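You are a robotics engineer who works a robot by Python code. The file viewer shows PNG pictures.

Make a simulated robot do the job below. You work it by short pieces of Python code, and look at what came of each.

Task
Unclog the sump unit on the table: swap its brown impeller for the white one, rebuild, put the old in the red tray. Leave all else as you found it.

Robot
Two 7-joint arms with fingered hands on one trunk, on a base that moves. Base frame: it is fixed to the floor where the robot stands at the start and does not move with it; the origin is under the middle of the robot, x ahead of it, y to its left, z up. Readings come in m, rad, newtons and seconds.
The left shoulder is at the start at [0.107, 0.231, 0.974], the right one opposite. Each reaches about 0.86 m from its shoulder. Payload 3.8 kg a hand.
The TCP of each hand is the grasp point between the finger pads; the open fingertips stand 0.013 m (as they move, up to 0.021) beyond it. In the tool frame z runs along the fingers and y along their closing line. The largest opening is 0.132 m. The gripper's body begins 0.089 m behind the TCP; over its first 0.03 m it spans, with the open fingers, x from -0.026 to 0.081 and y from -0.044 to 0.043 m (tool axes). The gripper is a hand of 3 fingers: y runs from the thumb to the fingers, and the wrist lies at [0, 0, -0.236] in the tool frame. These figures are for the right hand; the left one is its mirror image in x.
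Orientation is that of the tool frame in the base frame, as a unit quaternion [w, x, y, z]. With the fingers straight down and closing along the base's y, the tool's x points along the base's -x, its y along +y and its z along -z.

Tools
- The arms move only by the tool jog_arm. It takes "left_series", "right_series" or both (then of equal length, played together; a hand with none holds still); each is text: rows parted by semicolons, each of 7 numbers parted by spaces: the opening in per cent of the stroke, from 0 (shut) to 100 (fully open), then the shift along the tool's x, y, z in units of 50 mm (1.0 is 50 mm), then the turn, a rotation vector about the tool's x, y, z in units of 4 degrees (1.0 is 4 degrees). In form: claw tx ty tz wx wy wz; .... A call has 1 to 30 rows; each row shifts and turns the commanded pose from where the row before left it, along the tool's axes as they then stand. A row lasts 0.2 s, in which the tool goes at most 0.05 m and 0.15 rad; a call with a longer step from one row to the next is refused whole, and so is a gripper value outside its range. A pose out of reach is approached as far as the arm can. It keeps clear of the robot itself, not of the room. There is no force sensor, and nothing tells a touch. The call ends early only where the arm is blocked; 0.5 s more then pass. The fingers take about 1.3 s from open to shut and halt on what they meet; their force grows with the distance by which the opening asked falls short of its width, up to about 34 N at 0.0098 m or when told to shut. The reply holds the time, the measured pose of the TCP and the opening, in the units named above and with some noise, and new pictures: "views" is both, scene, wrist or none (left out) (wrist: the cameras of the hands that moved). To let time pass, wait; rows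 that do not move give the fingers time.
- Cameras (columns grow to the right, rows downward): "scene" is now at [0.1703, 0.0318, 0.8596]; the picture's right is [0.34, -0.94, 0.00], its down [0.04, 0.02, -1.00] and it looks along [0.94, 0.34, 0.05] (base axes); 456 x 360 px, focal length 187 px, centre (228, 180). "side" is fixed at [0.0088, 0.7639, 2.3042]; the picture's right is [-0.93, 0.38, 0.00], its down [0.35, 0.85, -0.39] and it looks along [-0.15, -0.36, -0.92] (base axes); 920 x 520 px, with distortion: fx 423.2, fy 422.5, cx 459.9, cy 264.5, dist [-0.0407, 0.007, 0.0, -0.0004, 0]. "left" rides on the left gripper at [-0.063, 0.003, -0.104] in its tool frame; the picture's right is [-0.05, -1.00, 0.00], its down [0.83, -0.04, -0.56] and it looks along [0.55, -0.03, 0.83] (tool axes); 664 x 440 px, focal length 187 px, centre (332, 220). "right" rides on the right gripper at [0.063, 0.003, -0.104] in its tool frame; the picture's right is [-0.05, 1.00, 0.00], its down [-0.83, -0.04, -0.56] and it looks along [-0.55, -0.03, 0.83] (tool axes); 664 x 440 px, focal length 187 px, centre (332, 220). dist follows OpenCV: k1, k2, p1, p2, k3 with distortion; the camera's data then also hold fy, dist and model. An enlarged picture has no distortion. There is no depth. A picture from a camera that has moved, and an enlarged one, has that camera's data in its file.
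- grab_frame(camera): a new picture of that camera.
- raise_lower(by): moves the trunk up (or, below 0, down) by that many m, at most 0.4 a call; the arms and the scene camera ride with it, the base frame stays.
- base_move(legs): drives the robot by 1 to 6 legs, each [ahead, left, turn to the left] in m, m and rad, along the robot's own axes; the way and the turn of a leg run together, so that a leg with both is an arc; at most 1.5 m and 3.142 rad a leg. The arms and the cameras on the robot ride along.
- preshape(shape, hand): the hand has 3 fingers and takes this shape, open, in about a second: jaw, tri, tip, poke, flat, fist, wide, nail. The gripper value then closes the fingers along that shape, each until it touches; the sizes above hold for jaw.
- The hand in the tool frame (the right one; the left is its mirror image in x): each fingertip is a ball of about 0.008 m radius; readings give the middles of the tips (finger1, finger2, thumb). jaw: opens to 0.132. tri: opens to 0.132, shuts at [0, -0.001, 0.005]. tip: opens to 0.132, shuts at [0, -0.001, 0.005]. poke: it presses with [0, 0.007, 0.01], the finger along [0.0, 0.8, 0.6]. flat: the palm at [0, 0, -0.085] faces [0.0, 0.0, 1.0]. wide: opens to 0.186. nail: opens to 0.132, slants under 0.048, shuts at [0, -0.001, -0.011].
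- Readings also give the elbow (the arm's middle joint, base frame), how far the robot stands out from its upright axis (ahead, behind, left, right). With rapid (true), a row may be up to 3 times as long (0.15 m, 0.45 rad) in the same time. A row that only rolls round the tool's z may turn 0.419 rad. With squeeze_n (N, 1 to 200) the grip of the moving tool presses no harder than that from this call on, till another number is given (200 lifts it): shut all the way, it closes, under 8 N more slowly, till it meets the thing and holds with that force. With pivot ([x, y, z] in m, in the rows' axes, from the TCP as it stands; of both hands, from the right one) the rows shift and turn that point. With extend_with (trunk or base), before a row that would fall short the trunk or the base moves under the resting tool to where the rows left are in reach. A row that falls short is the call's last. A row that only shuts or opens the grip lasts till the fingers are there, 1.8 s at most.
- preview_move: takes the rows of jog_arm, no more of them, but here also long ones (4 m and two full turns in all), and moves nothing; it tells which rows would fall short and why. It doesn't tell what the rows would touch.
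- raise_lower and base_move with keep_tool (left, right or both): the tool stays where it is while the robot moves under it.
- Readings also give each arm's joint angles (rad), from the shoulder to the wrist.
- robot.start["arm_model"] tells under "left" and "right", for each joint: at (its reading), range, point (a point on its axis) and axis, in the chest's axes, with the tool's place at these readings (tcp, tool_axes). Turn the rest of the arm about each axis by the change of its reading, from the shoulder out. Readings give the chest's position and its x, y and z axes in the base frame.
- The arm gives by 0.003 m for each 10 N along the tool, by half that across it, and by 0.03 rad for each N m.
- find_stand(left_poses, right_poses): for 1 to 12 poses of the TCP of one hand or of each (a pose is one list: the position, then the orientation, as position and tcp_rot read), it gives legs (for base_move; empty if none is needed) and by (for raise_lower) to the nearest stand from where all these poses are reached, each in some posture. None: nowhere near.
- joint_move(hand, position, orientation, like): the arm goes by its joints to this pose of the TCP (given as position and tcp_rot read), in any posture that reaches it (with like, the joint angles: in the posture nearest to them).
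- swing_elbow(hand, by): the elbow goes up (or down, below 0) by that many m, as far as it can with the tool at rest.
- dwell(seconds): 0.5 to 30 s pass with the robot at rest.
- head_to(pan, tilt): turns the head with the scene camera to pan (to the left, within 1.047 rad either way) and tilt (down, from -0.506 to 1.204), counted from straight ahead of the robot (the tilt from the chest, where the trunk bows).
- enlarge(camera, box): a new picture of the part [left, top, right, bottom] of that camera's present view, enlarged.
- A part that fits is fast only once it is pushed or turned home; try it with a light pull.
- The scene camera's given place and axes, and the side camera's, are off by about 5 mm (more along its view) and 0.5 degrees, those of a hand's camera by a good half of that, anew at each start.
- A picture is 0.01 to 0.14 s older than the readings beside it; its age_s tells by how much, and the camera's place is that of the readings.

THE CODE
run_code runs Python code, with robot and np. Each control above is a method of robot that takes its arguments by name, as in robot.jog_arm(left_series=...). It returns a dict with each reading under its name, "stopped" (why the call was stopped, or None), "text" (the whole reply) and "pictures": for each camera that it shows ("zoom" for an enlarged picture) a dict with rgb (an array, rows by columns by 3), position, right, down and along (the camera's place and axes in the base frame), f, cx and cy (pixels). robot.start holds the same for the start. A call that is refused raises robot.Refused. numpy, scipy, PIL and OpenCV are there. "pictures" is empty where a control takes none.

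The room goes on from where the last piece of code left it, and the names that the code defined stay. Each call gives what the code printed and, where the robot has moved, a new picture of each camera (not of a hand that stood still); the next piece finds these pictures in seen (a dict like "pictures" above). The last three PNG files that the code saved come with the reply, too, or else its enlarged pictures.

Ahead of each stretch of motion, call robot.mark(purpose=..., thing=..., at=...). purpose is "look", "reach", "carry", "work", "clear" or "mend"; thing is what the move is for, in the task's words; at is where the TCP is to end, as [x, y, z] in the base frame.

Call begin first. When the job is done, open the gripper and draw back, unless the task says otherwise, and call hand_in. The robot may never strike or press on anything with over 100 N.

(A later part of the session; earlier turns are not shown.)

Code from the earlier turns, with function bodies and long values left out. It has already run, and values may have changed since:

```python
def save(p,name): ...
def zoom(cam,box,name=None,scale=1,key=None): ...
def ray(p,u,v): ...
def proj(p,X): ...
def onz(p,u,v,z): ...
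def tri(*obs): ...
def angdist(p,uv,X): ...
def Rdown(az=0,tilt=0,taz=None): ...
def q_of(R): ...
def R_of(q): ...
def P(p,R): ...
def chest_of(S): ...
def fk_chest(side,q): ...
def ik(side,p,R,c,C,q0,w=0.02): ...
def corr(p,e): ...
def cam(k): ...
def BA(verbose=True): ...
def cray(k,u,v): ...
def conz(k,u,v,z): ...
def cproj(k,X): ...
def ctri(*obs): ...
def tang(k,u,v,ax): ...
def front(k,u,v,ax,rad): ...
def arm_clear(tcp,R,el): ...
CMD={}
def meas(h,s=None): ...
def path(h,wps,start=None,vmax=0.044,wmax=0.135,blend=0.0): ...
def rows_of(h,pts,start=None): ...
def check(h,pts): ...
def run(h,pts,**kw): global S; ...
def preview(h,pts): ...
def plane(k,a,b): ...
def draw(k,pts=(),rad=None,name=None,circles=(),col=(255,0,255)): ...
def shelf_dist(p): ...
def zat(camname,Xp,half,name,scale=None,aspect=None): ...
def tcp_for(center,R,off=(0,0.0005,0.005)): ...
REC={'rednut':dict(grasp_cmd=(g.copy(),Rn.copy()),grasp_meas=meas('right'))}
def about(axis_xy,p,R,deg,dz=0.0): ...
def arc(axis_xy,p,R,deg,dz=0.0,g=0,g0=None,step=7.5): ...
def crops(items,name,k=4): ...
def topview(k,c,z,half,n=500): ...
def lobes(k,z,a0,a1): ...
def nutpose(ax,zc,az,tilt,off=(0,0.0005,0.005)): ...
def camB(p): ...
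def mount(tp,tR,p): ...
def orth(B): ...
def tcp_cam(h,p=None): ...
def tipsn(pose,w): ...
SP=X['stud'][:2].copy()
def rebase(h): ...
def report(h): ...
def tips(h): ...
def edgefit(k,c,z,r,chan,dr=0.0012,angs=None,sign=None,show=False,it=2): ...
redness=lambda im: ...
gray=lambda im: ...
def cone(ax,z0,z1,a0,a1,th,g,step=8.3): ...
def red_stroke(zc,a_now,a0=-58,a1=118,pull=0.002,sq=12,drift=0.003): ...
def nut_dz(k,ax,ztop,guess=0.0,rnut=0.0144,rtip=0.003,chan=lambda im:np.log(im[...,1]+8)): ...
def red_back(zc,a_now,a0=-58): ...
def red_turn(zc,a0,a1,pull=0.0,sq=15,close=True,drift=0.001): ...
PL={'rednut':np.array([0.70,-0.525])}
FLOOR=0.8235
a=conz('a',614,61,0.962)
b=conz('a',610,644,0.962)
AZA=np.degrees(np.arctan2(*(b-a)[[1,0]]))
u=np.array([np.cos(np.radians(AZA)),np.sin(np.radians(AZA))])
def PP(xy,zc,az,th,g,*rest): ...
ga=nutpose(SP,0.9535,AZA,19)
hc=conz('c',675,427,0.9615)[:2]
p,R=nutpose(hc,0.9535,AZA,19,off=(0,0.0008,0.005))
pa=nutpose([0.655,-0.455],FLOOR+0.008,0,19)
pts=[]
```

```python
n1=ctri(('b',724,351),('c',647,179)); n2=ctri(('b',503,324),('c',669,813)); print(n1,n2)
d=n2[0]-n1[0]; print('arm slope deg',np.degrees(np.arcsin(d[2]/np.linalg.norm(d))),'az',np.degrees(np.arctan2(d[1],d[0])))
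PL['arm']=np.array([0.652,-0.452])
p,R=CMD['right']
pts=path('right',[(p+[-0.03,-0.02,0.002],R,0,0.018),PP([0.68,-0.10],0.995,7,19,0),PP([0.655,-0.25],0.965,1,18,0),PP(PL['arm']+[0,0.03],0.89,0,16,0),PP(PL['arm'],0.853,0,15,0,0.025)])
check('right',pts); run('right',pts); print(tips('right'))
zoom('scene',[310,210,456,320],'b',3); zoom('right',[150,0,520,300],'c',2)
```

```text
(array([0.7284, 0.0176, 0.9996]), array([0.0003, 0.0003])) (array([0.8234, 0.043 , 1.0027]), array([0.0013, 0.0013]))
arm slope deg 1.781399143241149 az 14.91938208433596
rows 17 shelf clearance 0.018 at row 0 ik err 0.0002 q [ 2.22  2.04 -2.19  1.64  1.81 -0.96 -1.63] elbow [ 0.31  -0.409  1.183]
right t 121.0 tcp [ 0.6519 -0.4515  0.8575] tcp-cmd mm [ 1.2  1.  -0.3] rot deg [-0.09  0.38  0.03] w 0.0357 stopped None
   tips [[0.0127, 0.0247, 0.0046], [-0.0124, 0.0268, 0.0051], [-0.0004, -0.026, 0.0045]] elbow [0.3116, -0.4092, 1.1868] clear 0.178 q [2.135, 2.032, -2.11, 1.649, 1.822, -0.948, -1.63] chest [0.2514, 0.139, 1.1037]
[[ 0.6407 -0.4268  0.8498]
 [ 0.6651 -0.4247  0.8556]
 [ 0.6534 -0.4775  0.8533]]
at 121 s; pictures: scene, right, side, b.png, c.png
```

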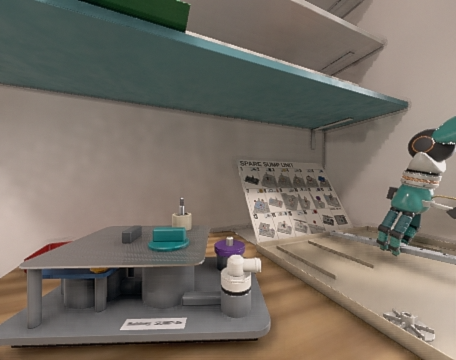

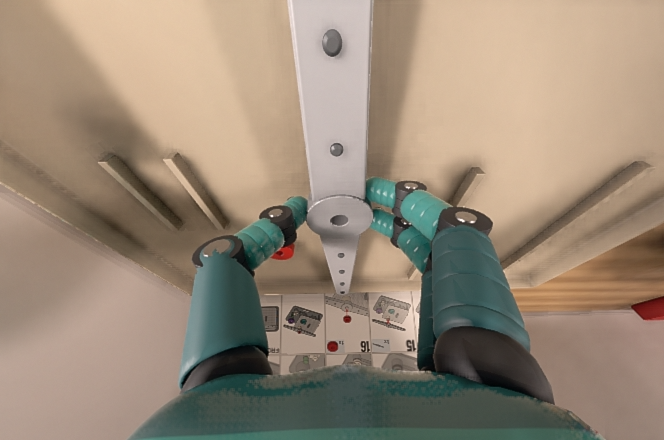

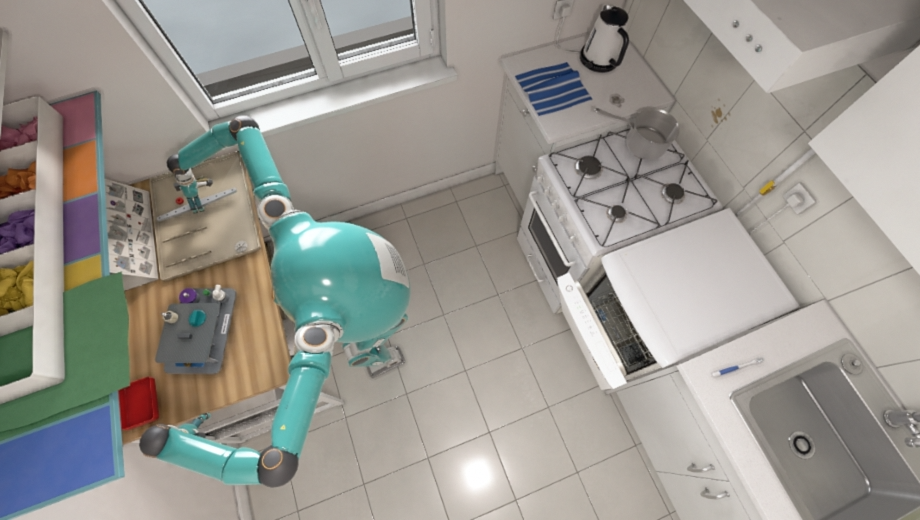

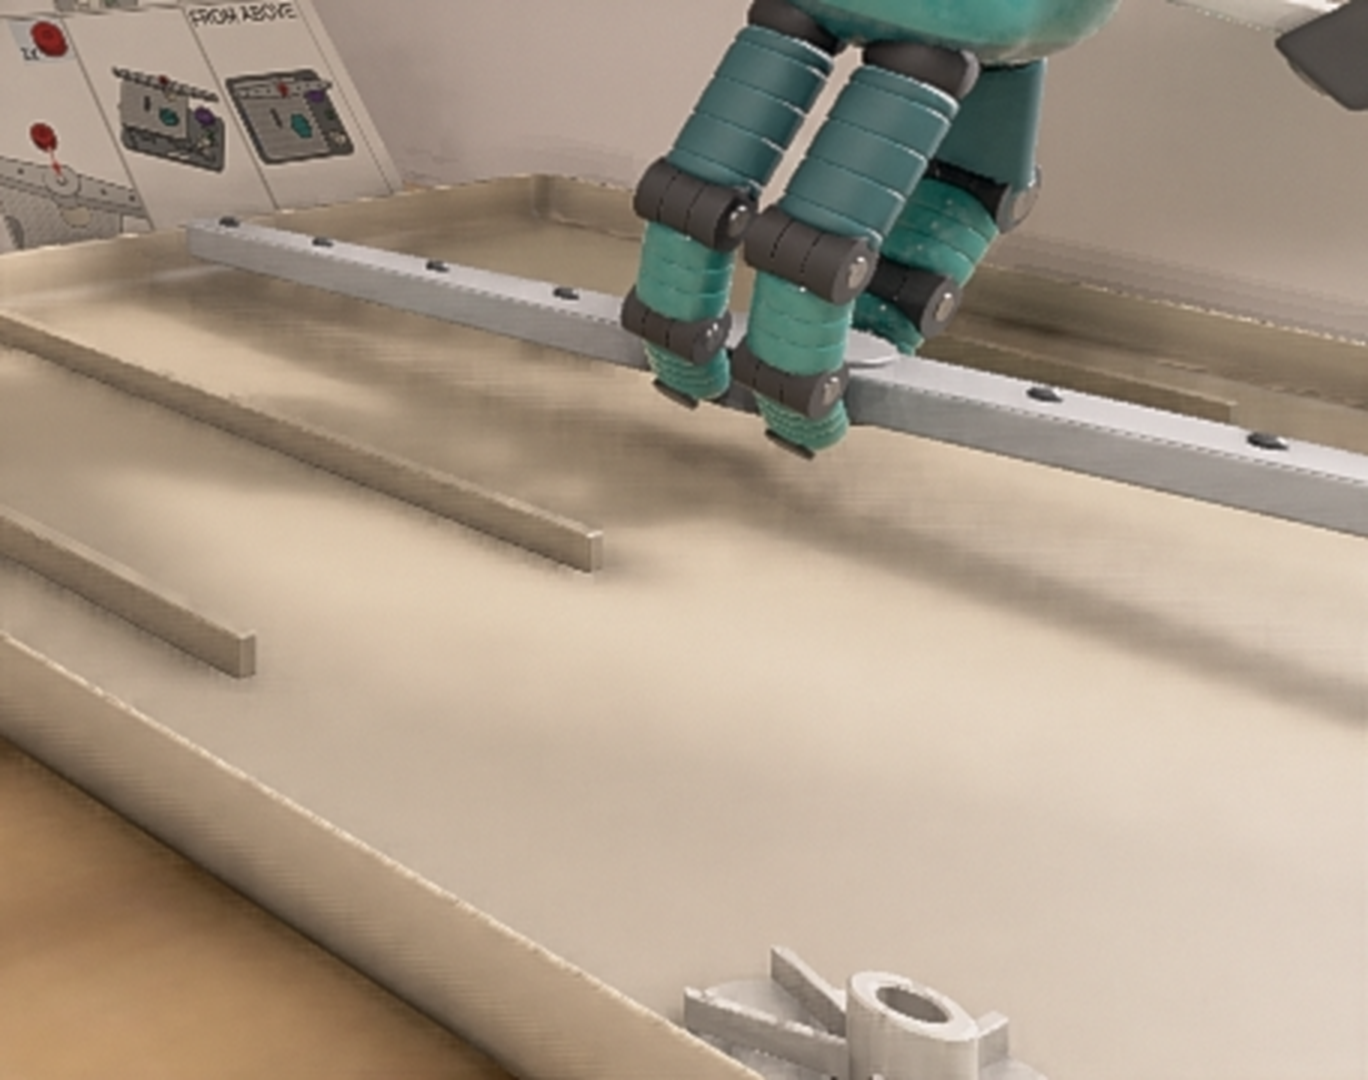

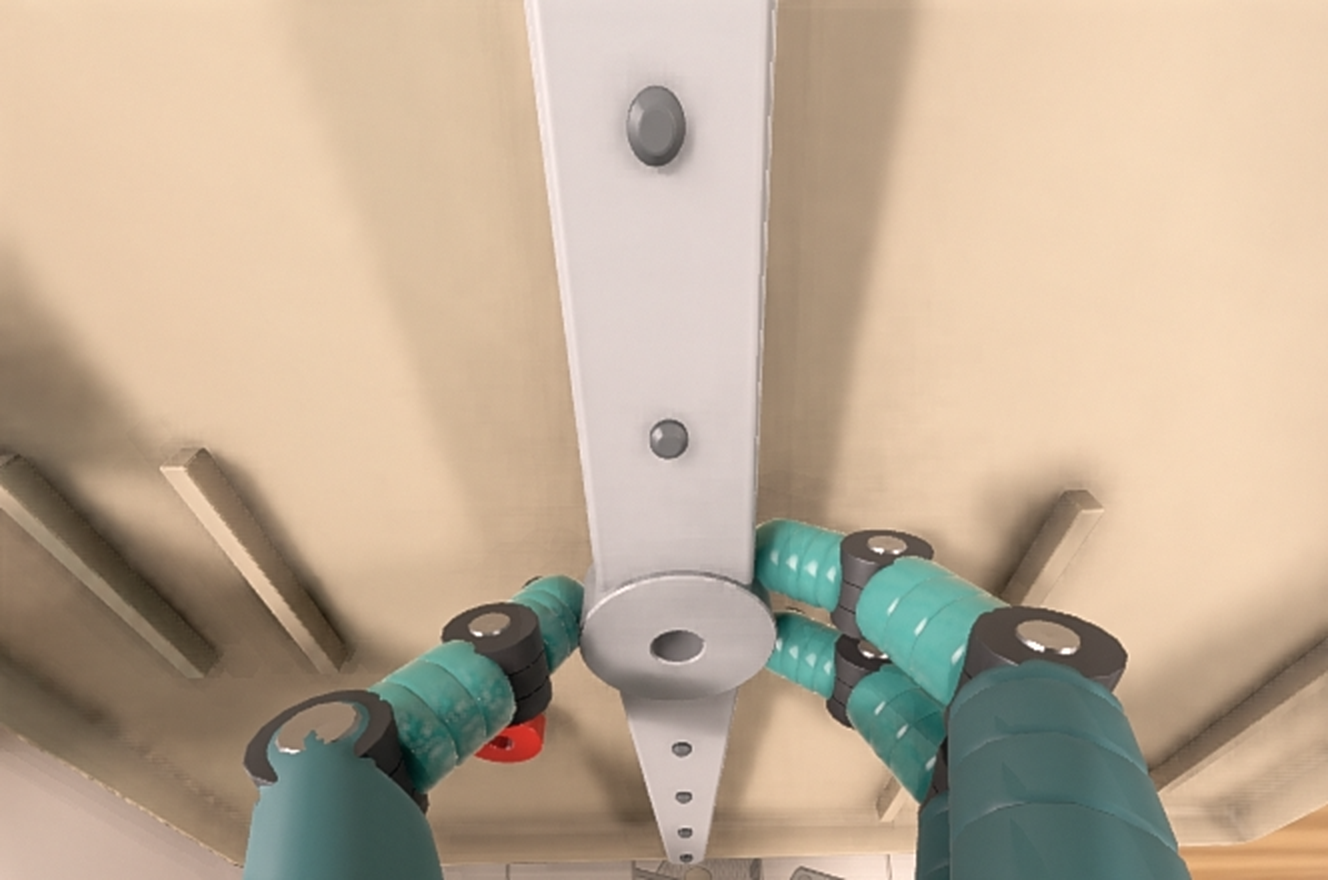

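```python
rebase('right'); p,R=CMD['right']
run('right',path('right',[(p+[-0.002,0,-0.009],R,0,0.009),(p+[-0.002,0,-0.0145],R,0,0.003)])); print(tips('right'))
p,R=CMD['right']
robot.mark(purpose='clear',thing='spray arm of the sump unit',at=(p+[0,0,0.05]).tolist())
run('right',[(p+[0,0,0.001],R,28),(p+[0,0,0.001],R,33),(p+[0,0,0.002],R,40),(p+[0,0,0.022],R,44),(p+[0.003,0.012,0.055],Rdown(2,17),46)])
zoom('right',[150,0,520,300],'arm0',2)
gs=nutpose(SP,0.938,15,23)
robot.mark(purpose='reach',thing='beige sleeve of the sump unit',at=gs[0].tolist())
rebase('right')
pts=path('right',[PP([0.70,-0.25],0.97,10,22,46),PP([0.73,-0.06],0.985,15,23,46),PP(SP+[-0.026,-0.012],0.99,15,23,46,0.03),PP(SP+[-0.006,-0.002],0.975,15,23,44,0.02),PP(SP,0.955,15,23,42,0.015)])
P_=np.array([tipsn((a,b),g*0.00132) for a,b,g in pts]); print(np.round(P_[-8:].reshape(-1,9),3))
check('right',pts)
```

```text
right t 122.1 tcp [ 0.65   -0.4512  0.8415] tcp-cmd mm [ 0.1  0.3 -1.5] rot deg [-0.03 -0.16 -0.09] w 0.0358 stopped None
   tips [[0.0127, 0.0247, 0.0046], [-0.0124, 0.0268, 0.0051], [-0.0004, -0.026, 0.0045]] elbow [0.3171, -0.4101, 1.1903] clear 0.192 q [2.105, 2.016, -2.136, 1.651, 1.827, -0.89, -1.627] chest [0.2512, 0.1392, 1.1037]
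[[ 0.6389 -0.4265  0.8338]
 [ 0.6633 -0.4244  0.8397]
 [ 0.6515 -0.4772  0.8373]]
right t 124.0 tcp [ 0.6538 -0.4374  0.8969] tcp-cmd mm [ 0.9  2.1 -1.1] rot deg [ 0.02 -0.37 -0.26] w 0.06 stopped None
   tips [[0.0116, 0.038, 0.0053], [-0.0119, 0.0388, 0.0053], [-0.0006, -0.0391, 0.0037]] elbow [0.2928, -0.4123, 1.185] clear 0.158 q [2.15, 2.103, -1.986, 1.723, 1.785, -1.035, -1.609] chest [0.2511, 0.1393, 1.1037]
[[ 0.71  -0.026  0.98   0.731 -0.021  0.99   0.74  -0.099  0.985]
 [ 0.716  0.     0.982  0.737  0.006  0.991  0.746 -0.072  0.987]
 [ 0.722  0.027  0.984  0.743  0.032  0.993  0.752 -0.046  0.989]
 [ 0.728  0.053  0.985  0.749  0.059  0.995  0.758 -0.019  0.99 ]
 [ 0.738  0.058  0.978  0.759  0.063  0.987  0.768 -0.013  0.983]
 [ 0.748  0.062  0.97   0.77   0.068  0.98   0.778 -0.008  0.975]
 [ 0.751  0.062  0.96   0.773  0.068  0.97   0.781 -0.006  0.965]
 [ 0.755  0.063  0.95   0.776  0.068  0.96   0.784 -0.004  0.955]]
rows 17 shelf clearance 0.036 at row 12 ik err 0.0002 q [ 2.29  1.12 -1.73  1.93  1.55 -1.1  -0.51] elbow [ 0.551 -0.254  1.242]
at 124 s; pictures: scene, right, side, arm0.png
```

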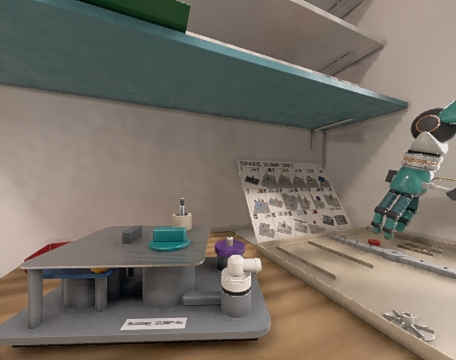

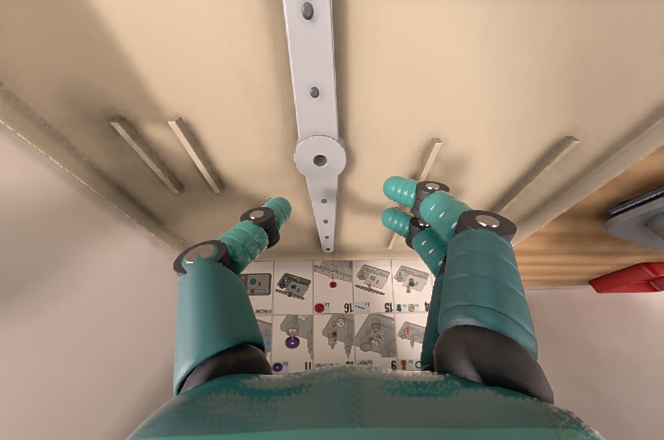

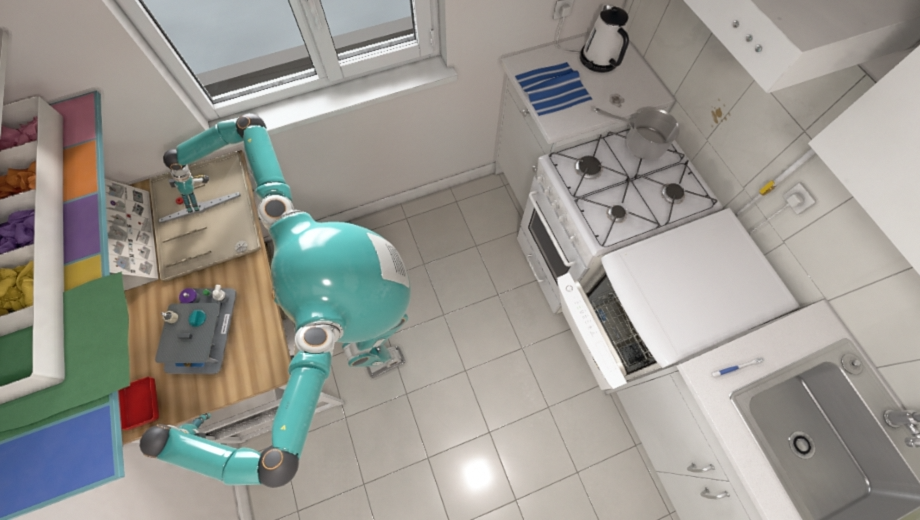

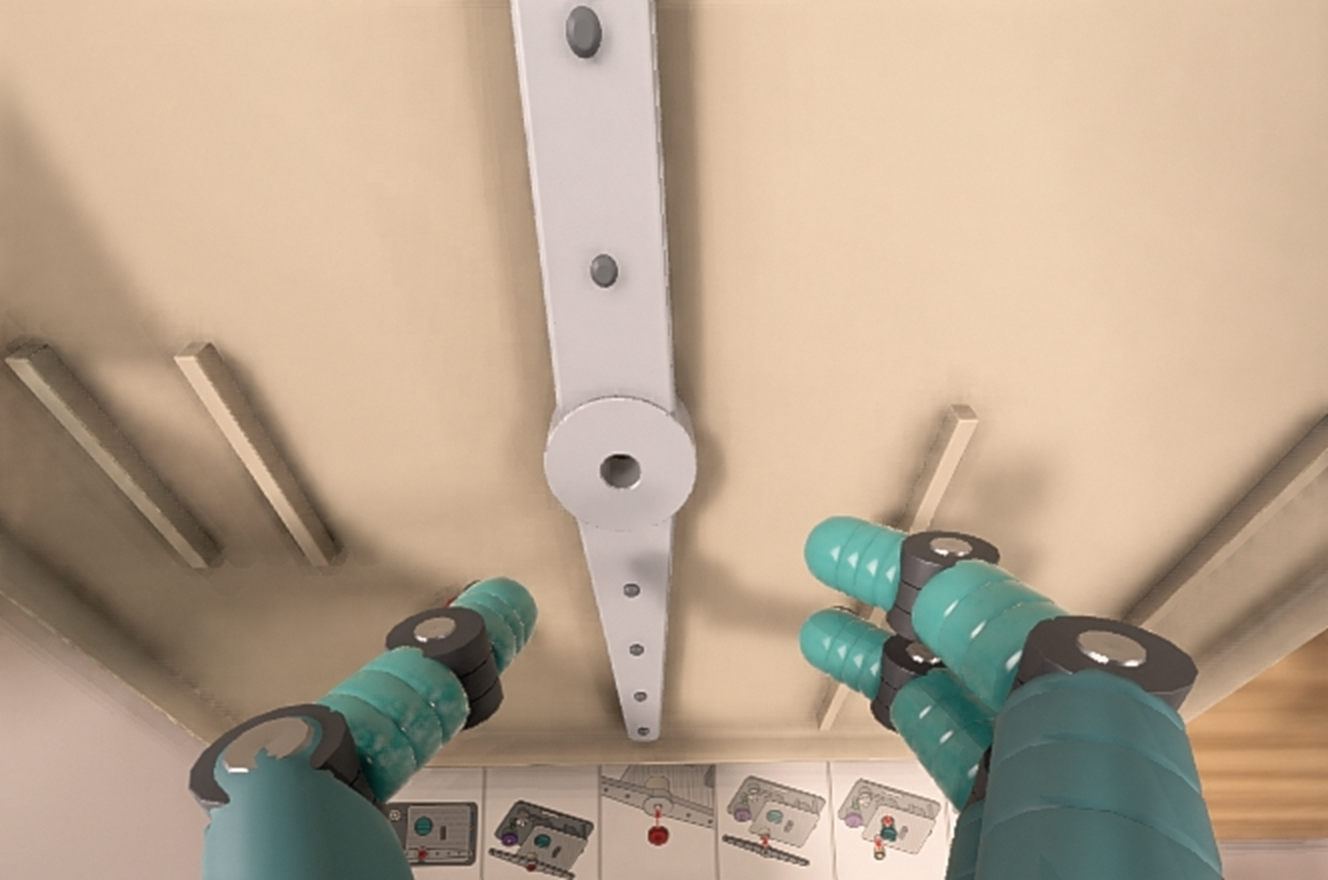

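```python
PL['arm']=conz('arm0',620,470,FLOOR+0.016)[:2]; print(PL['arm'])
run('right',pts); print(tips('right'))
zat('right',[*SP,0.945],100,'c'); draw('c',tips('right'),0.008,circles=[([*SP,0.9455],0.018)])
zat('scene',[*SP,0.95],38,'b'); draw('b',tips('right'),0.008,circles=[([*SP,0.9455],0.018)])
```

```text
[ 0.6546 -0.4495]
right t 127.7 tcp [0.7702 0.0285 0.96  ] tcp-cmd mm [-2.3 -2.1  0.4] rot deg [-0.05  0.06 -0.05] w 0.0552 stopped None
   tips [[0.0127, 0.0354, 0.0047], [-0.0123, 0.0352, 0.0052], [-0.0005, -0.037, 0.0035]] elbow [0.5475, -0.2588, 1.2432] clear 0.055 q [2.295, 1.133, -1.733, 1.937, 1.55, -1.096, -0.506] chest [0.2517, 0.1403, 1.1036]
[[ 0.7516  0.0602  0.9507]
 [ 0.7741  0.066   0.96  ]
 [ 0.7816 -0.0068  0.957 ]]
at 128 s; pictures: scene, right, side, c.png, b.png
```

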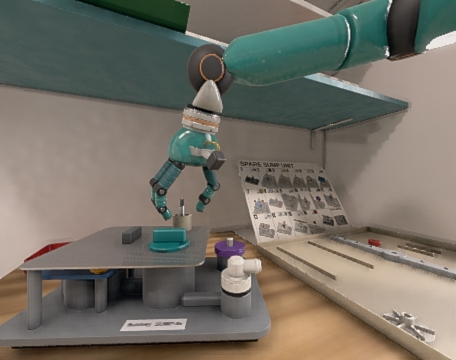

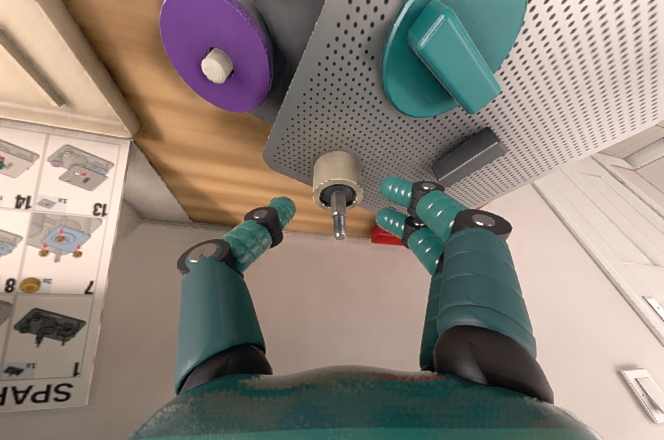

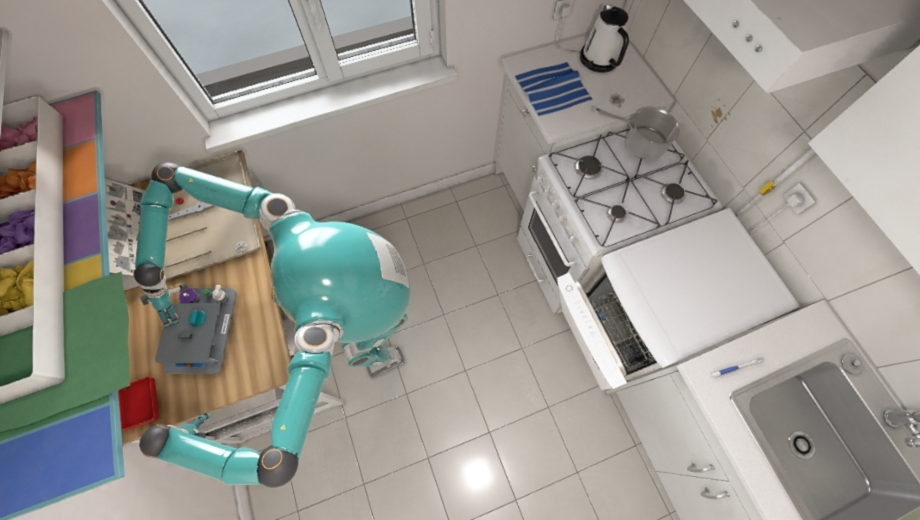

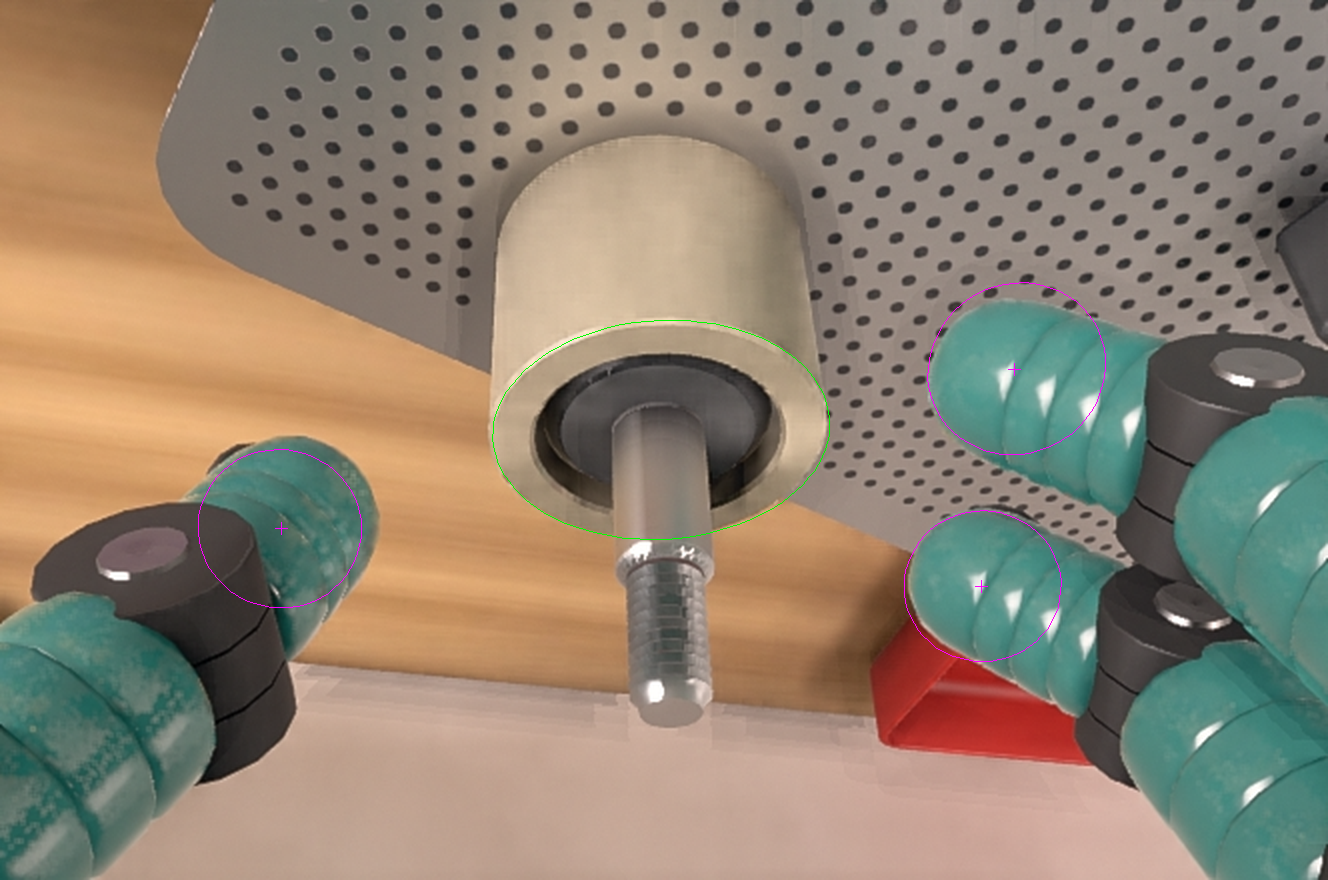

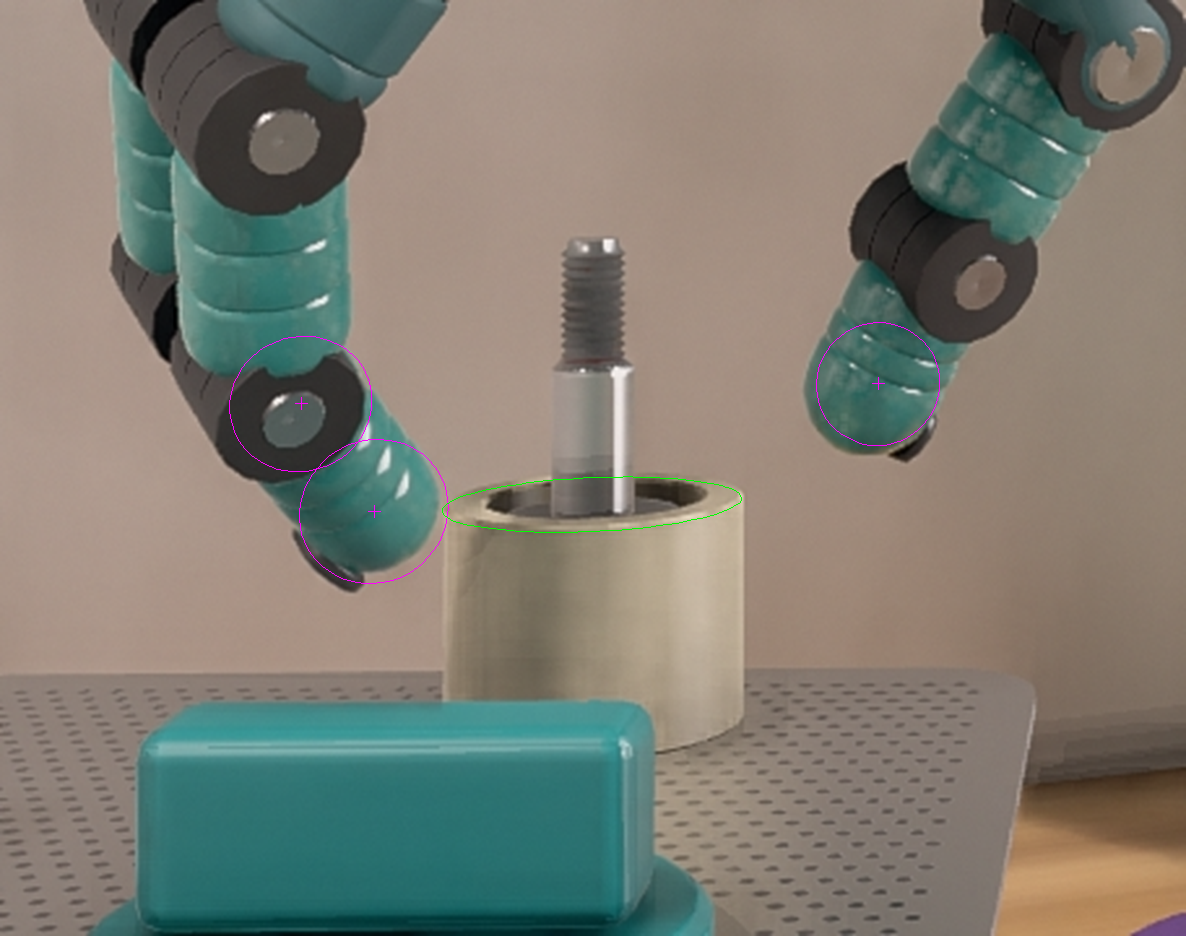

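```python
print(tang('b',744,717,SP),tang('b',744,497,SP),tang('b',552,370,SP),tang('b',635,368,SP))
rebase('right')
p,R=nutpose(SP,0.937,15,23,off=(0,0.0006,0.005))
run('right',path('right',[(p+[0,0,0.006],R,39,0.012),(p,R,37,0.006)])+[(p,R,0)],squeeze_n=12); print(tips('right'))
REC['sleeve']=dict(grasp=tcp_cam('right'))
zat('right',[*SP,0.945],100,'sl_g')
PL['sleeve']=np.array([0.585,-0.525])
robot.mark(purpose='carry',thing='beige sleeve of the sump unit',at=[*PL['sleeve'],0.848])
pts=path('right',[(p+[0,0,0.008],R,0,0.004),(p+[0,0,0.03],R,0,0.011),(p+[0,0,0.0665],R,0,0.019)])
check('right',pts); run('right',pts)
zat('scene',[*SP,0.97],45,'b'); zat('right',[*SP,1.0],100,'c')
```

```text
(0.018360944942929735, 0.9180980196758023) (0.018322216761577713, 0.9456479685715752) (-0.004996859582080694, 0.9621916930011896) (0.004995371837481408, 0.9621141934929243)
right t 129.9 tcp [0.7735 0.0309 0.942 ] tcp-cmd mm [1.  0.5 0.4] rot deg [-0.04 -0.06 -0.16] w 0.0282 stopped None
   tips [[0.0119, 0.0235, 0.0052], [-0.0119, 0.0213, 0.0048], [0.0001, -0.0232, 0.0041]] elbow [0.5524, -0.253, 1.2345] clear 0.069 q [2.262, 1.115, -1.742, 1.932, 1.51, -1.072, -0.489] chest [0.2517, 0.1403, 1.1036]
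[[0.7589 0.0514 0.9326]
 [0.7805 0.0548 0.9423]
 [0.7809 0.0089 0.9383]]
rows 6 shelf clearance 0.011 at row 5 ik err 0.0000 q [ 2.36  1.14 -1.68  1.89  1.66 -1.18 -0.58] elbow [ 0.541 -0.254  1.26 ]
right t 131.6 tcp [0.7724 0.0288 1.0079] tcp-cmd mm [-0.1 -1.7 -0.2] rot deg [-0.1   0.05 -0.02] w 0.0286 stopped None
   tips [[0.0119, 0.0235, 0.0052], [-0.0121, 0.0214, 0.0047], [0.0005, -0.0223, 0.0037]] elbow [0.5373, -0.2545, 1.2616] clear 0.012 q [2.384, 1.15, -1.702, 1.887, 1.663, -1.169, -0.586] chest [0.2509, 0.1399, 1.103]
at 132 s; pictures: scene, right, side, sl_g.png, b.png, c.png
```

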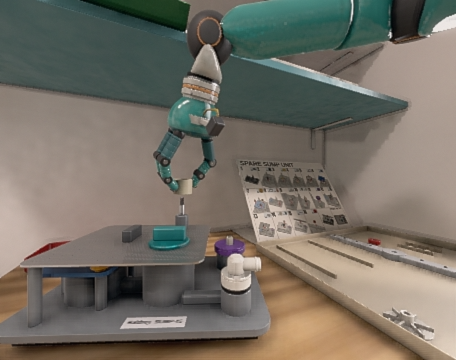

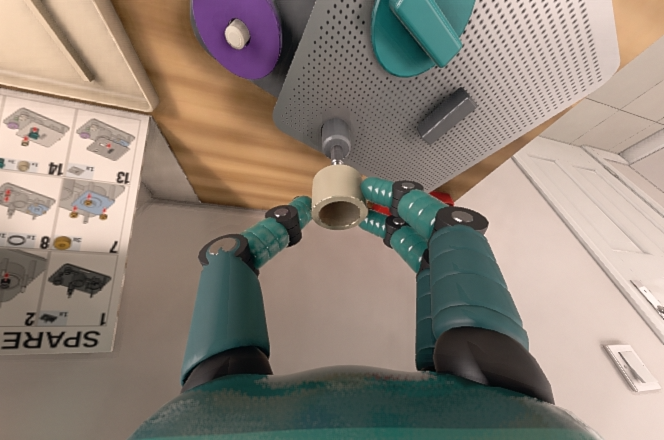

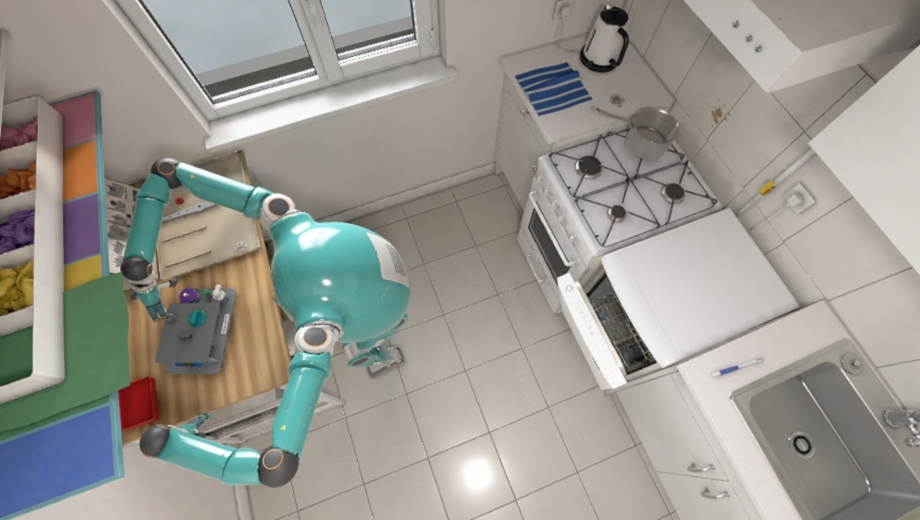

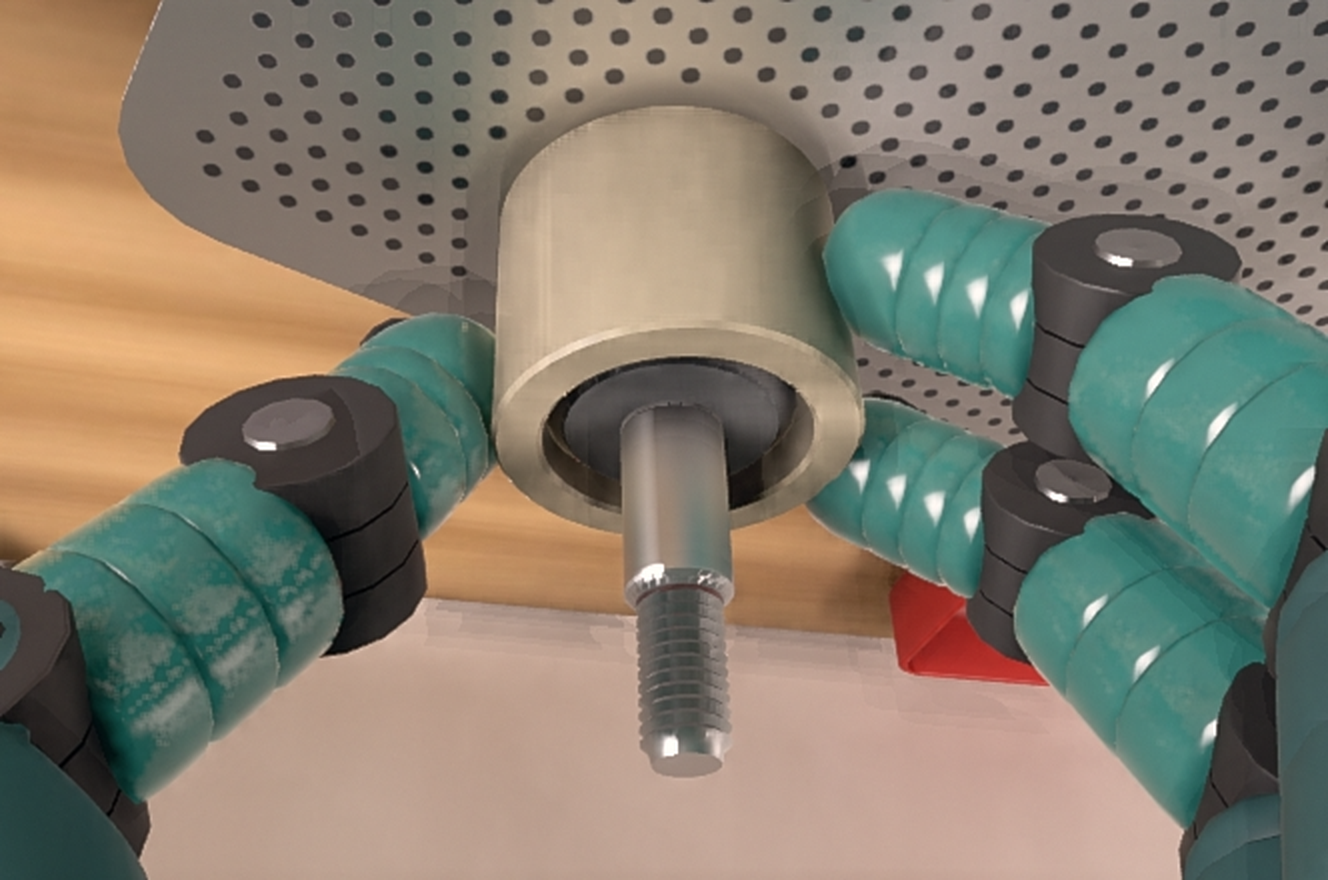

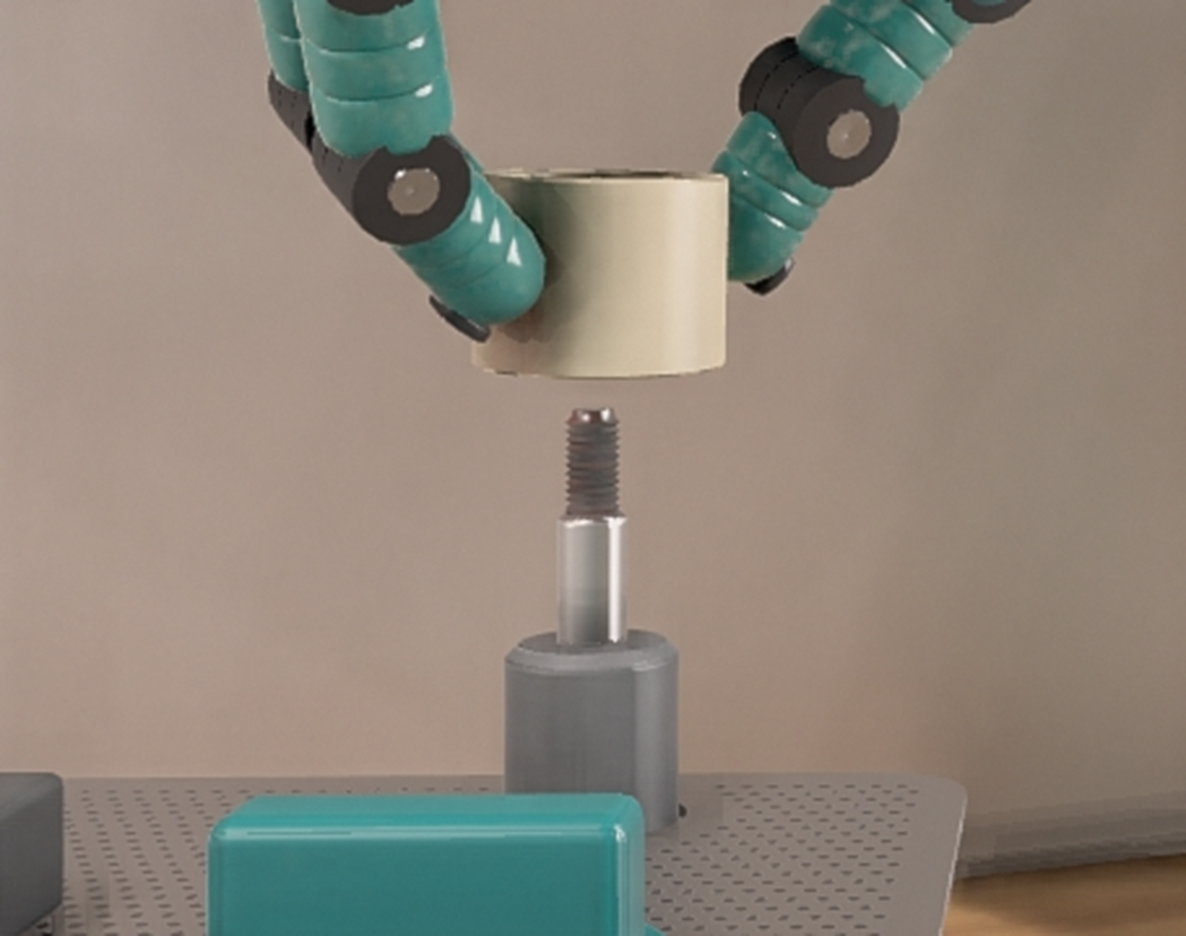

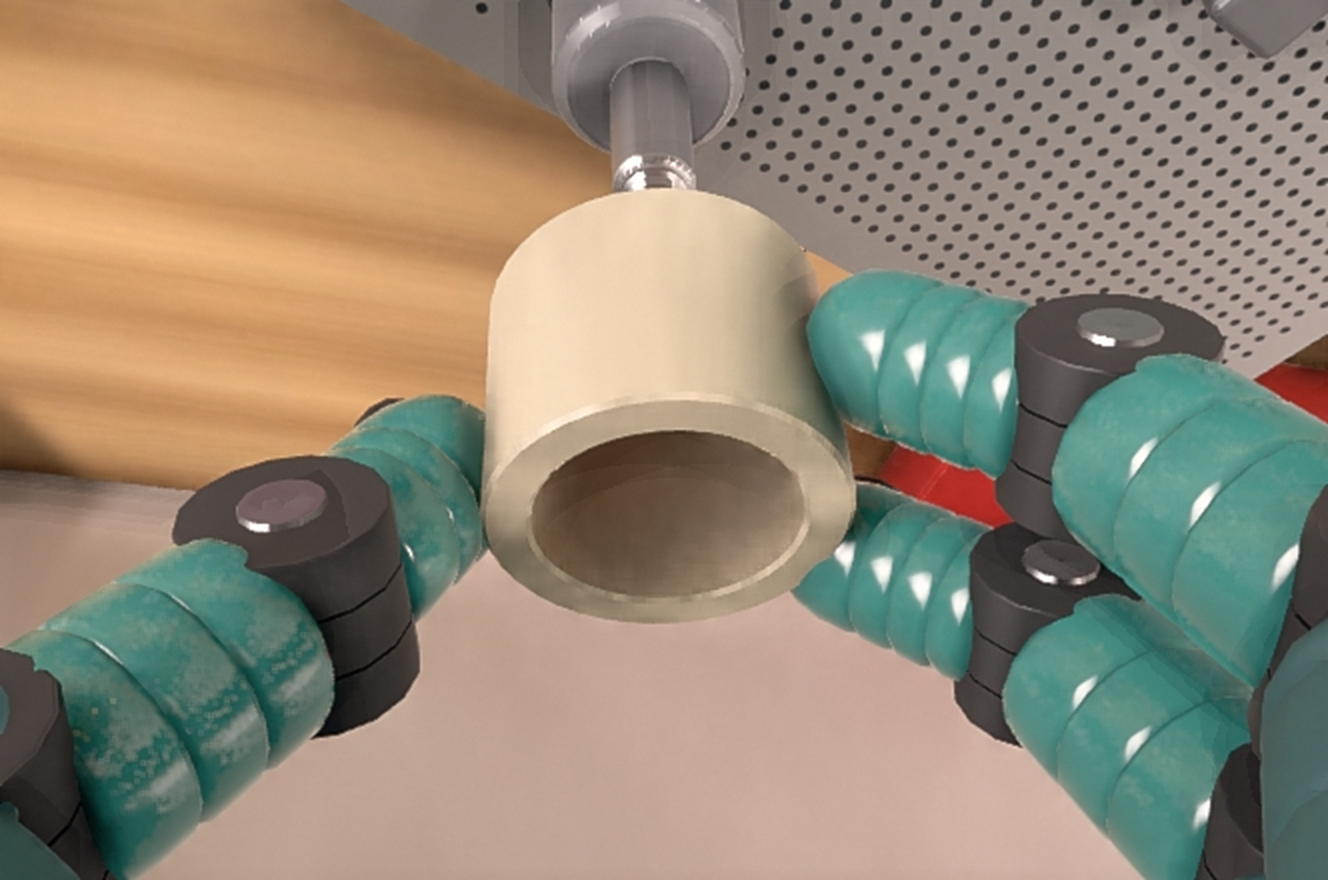

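```python
PLATE_Z=0.918
def set_down(h,p,R,over=0.001,g=0):
    rebase(h); run(h,path(h,[(p+[0,0,0.003],R,g,0.008),(p+[0,0,-over],R,g,0.002)]))
def let_go(h,g_list,rise,R2=None,shift=(0,0),relief=0.001):
    p,R=CMD[h]
    pts=[(p+[0,0,relief],R,g) for g in g_list]+[(p+[0,0,rise*0.4],R,g_list[-1]),(p+[shift[0],shift[1],rise],R if R2 is None else R2,g_list[-1])]
    run(h,pts)
p,R=CMD['right']
pf,Rf=nutpose(PL['sleeve'],FLOOR+0.0194,-10,23,off=(0,0.0006,0.005))
pts=path('right',[(p+[-0.025,-0.02,0.0],R,0,0.016),PP([0.68,-0.14],0.99,8,23,0),PP([0.61,-0.40],0.93,-5,23,0),(pf+[0,0.01,0.04],Rf,0),(pf+[0,0,0.011],Rf,0,0.016)])
check('right',pts); run('right',pts)
set_down('right',pf,Rf); print(tips('right'))
robot.mark(purpose='clear',thing='beige sleeve of the sump unit',at=(pf+[0,0,0.05]).tolist())
let_go('right',[22,28,36],0.05)
zat('right',[*PL['sleeve'],0.84],90,'sl0')
zat('scene',[0.696,0.068,0.93],50,'b')
```

```text
rows 19 shelf clearance 0.016 at row 0 ik err 0.0001 q [ 2.3   2.35 -2.2   1.66  1.7  -0.92 -1.68] elbow [ 0.22  -0.406  1.147]
right t 136.0 tcp [ 0.5855 -0.5255  0.856 ] tcp-cmd mm [ 2.5 -0.2 -2.5] rot deg [-0.02  0.16  0.17] w 0.0285 stopped None
   tips [[0.0119, 0.0235, 0.0052], [-0.0121, 0.0214, 0.0047], [0.0005, -0.0223, 0.0037]] elbow [0.2314, -0.405, 1.1602] clear 0.257 q [2.19, 2.304, -2.168, 1.656, 1.77, -0.853, -1.696] chest [0.2511, 0.14, 1.1032]
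right t 137.1 tcp [ 0.583  -0.5246  0.8482] tcp-cmd mm [0.  0.7 1.7] rot deg [ 0.3  -0.22  0.18] w 0.0285 stopped None
   tips [[0.0119, 0.0235, 0.0052], [-0.0121, 0.0214, 0.0047], [0.0005, -0.0223, 0.0037]] elbow [0.2287, -0.4065, 1.1633] clear 0.265 q [2.192, 2.306, -2.196, 1.656, 1.782, -0.829, -1.705] chest [0.2508, 0.14, 1.1034]
[[ 0.5782 -0.4998  0.8389]
 [ 0.5994 -0.5057  0.8488]
 [ 0.5802 -0.5467  0.8445]]
right t 139.2 tcp [ 0.5828 -0.5245  0.898 ] tcp-cmd mm [-0.2  0.8  1.5] rot deg [ 0.34 -0.05  0.09] w 0.0477 stopped None
   tips [[0.0115, 0.0317, 0.0054], [-0.0118, 0.0319, 0.0047], [-0.0002, -0.0315, 0.0038]] elbow [0.2183, -0.403, 1.1685] clear 0.237 q [2.159, 2.342, -2.012, 1.674, 1.782, -0.983, -1.691] chest [0.2509, 0.1399, 1.1033]
at 139 s; pictures: scene, right, side, sl0.png, b.png
```

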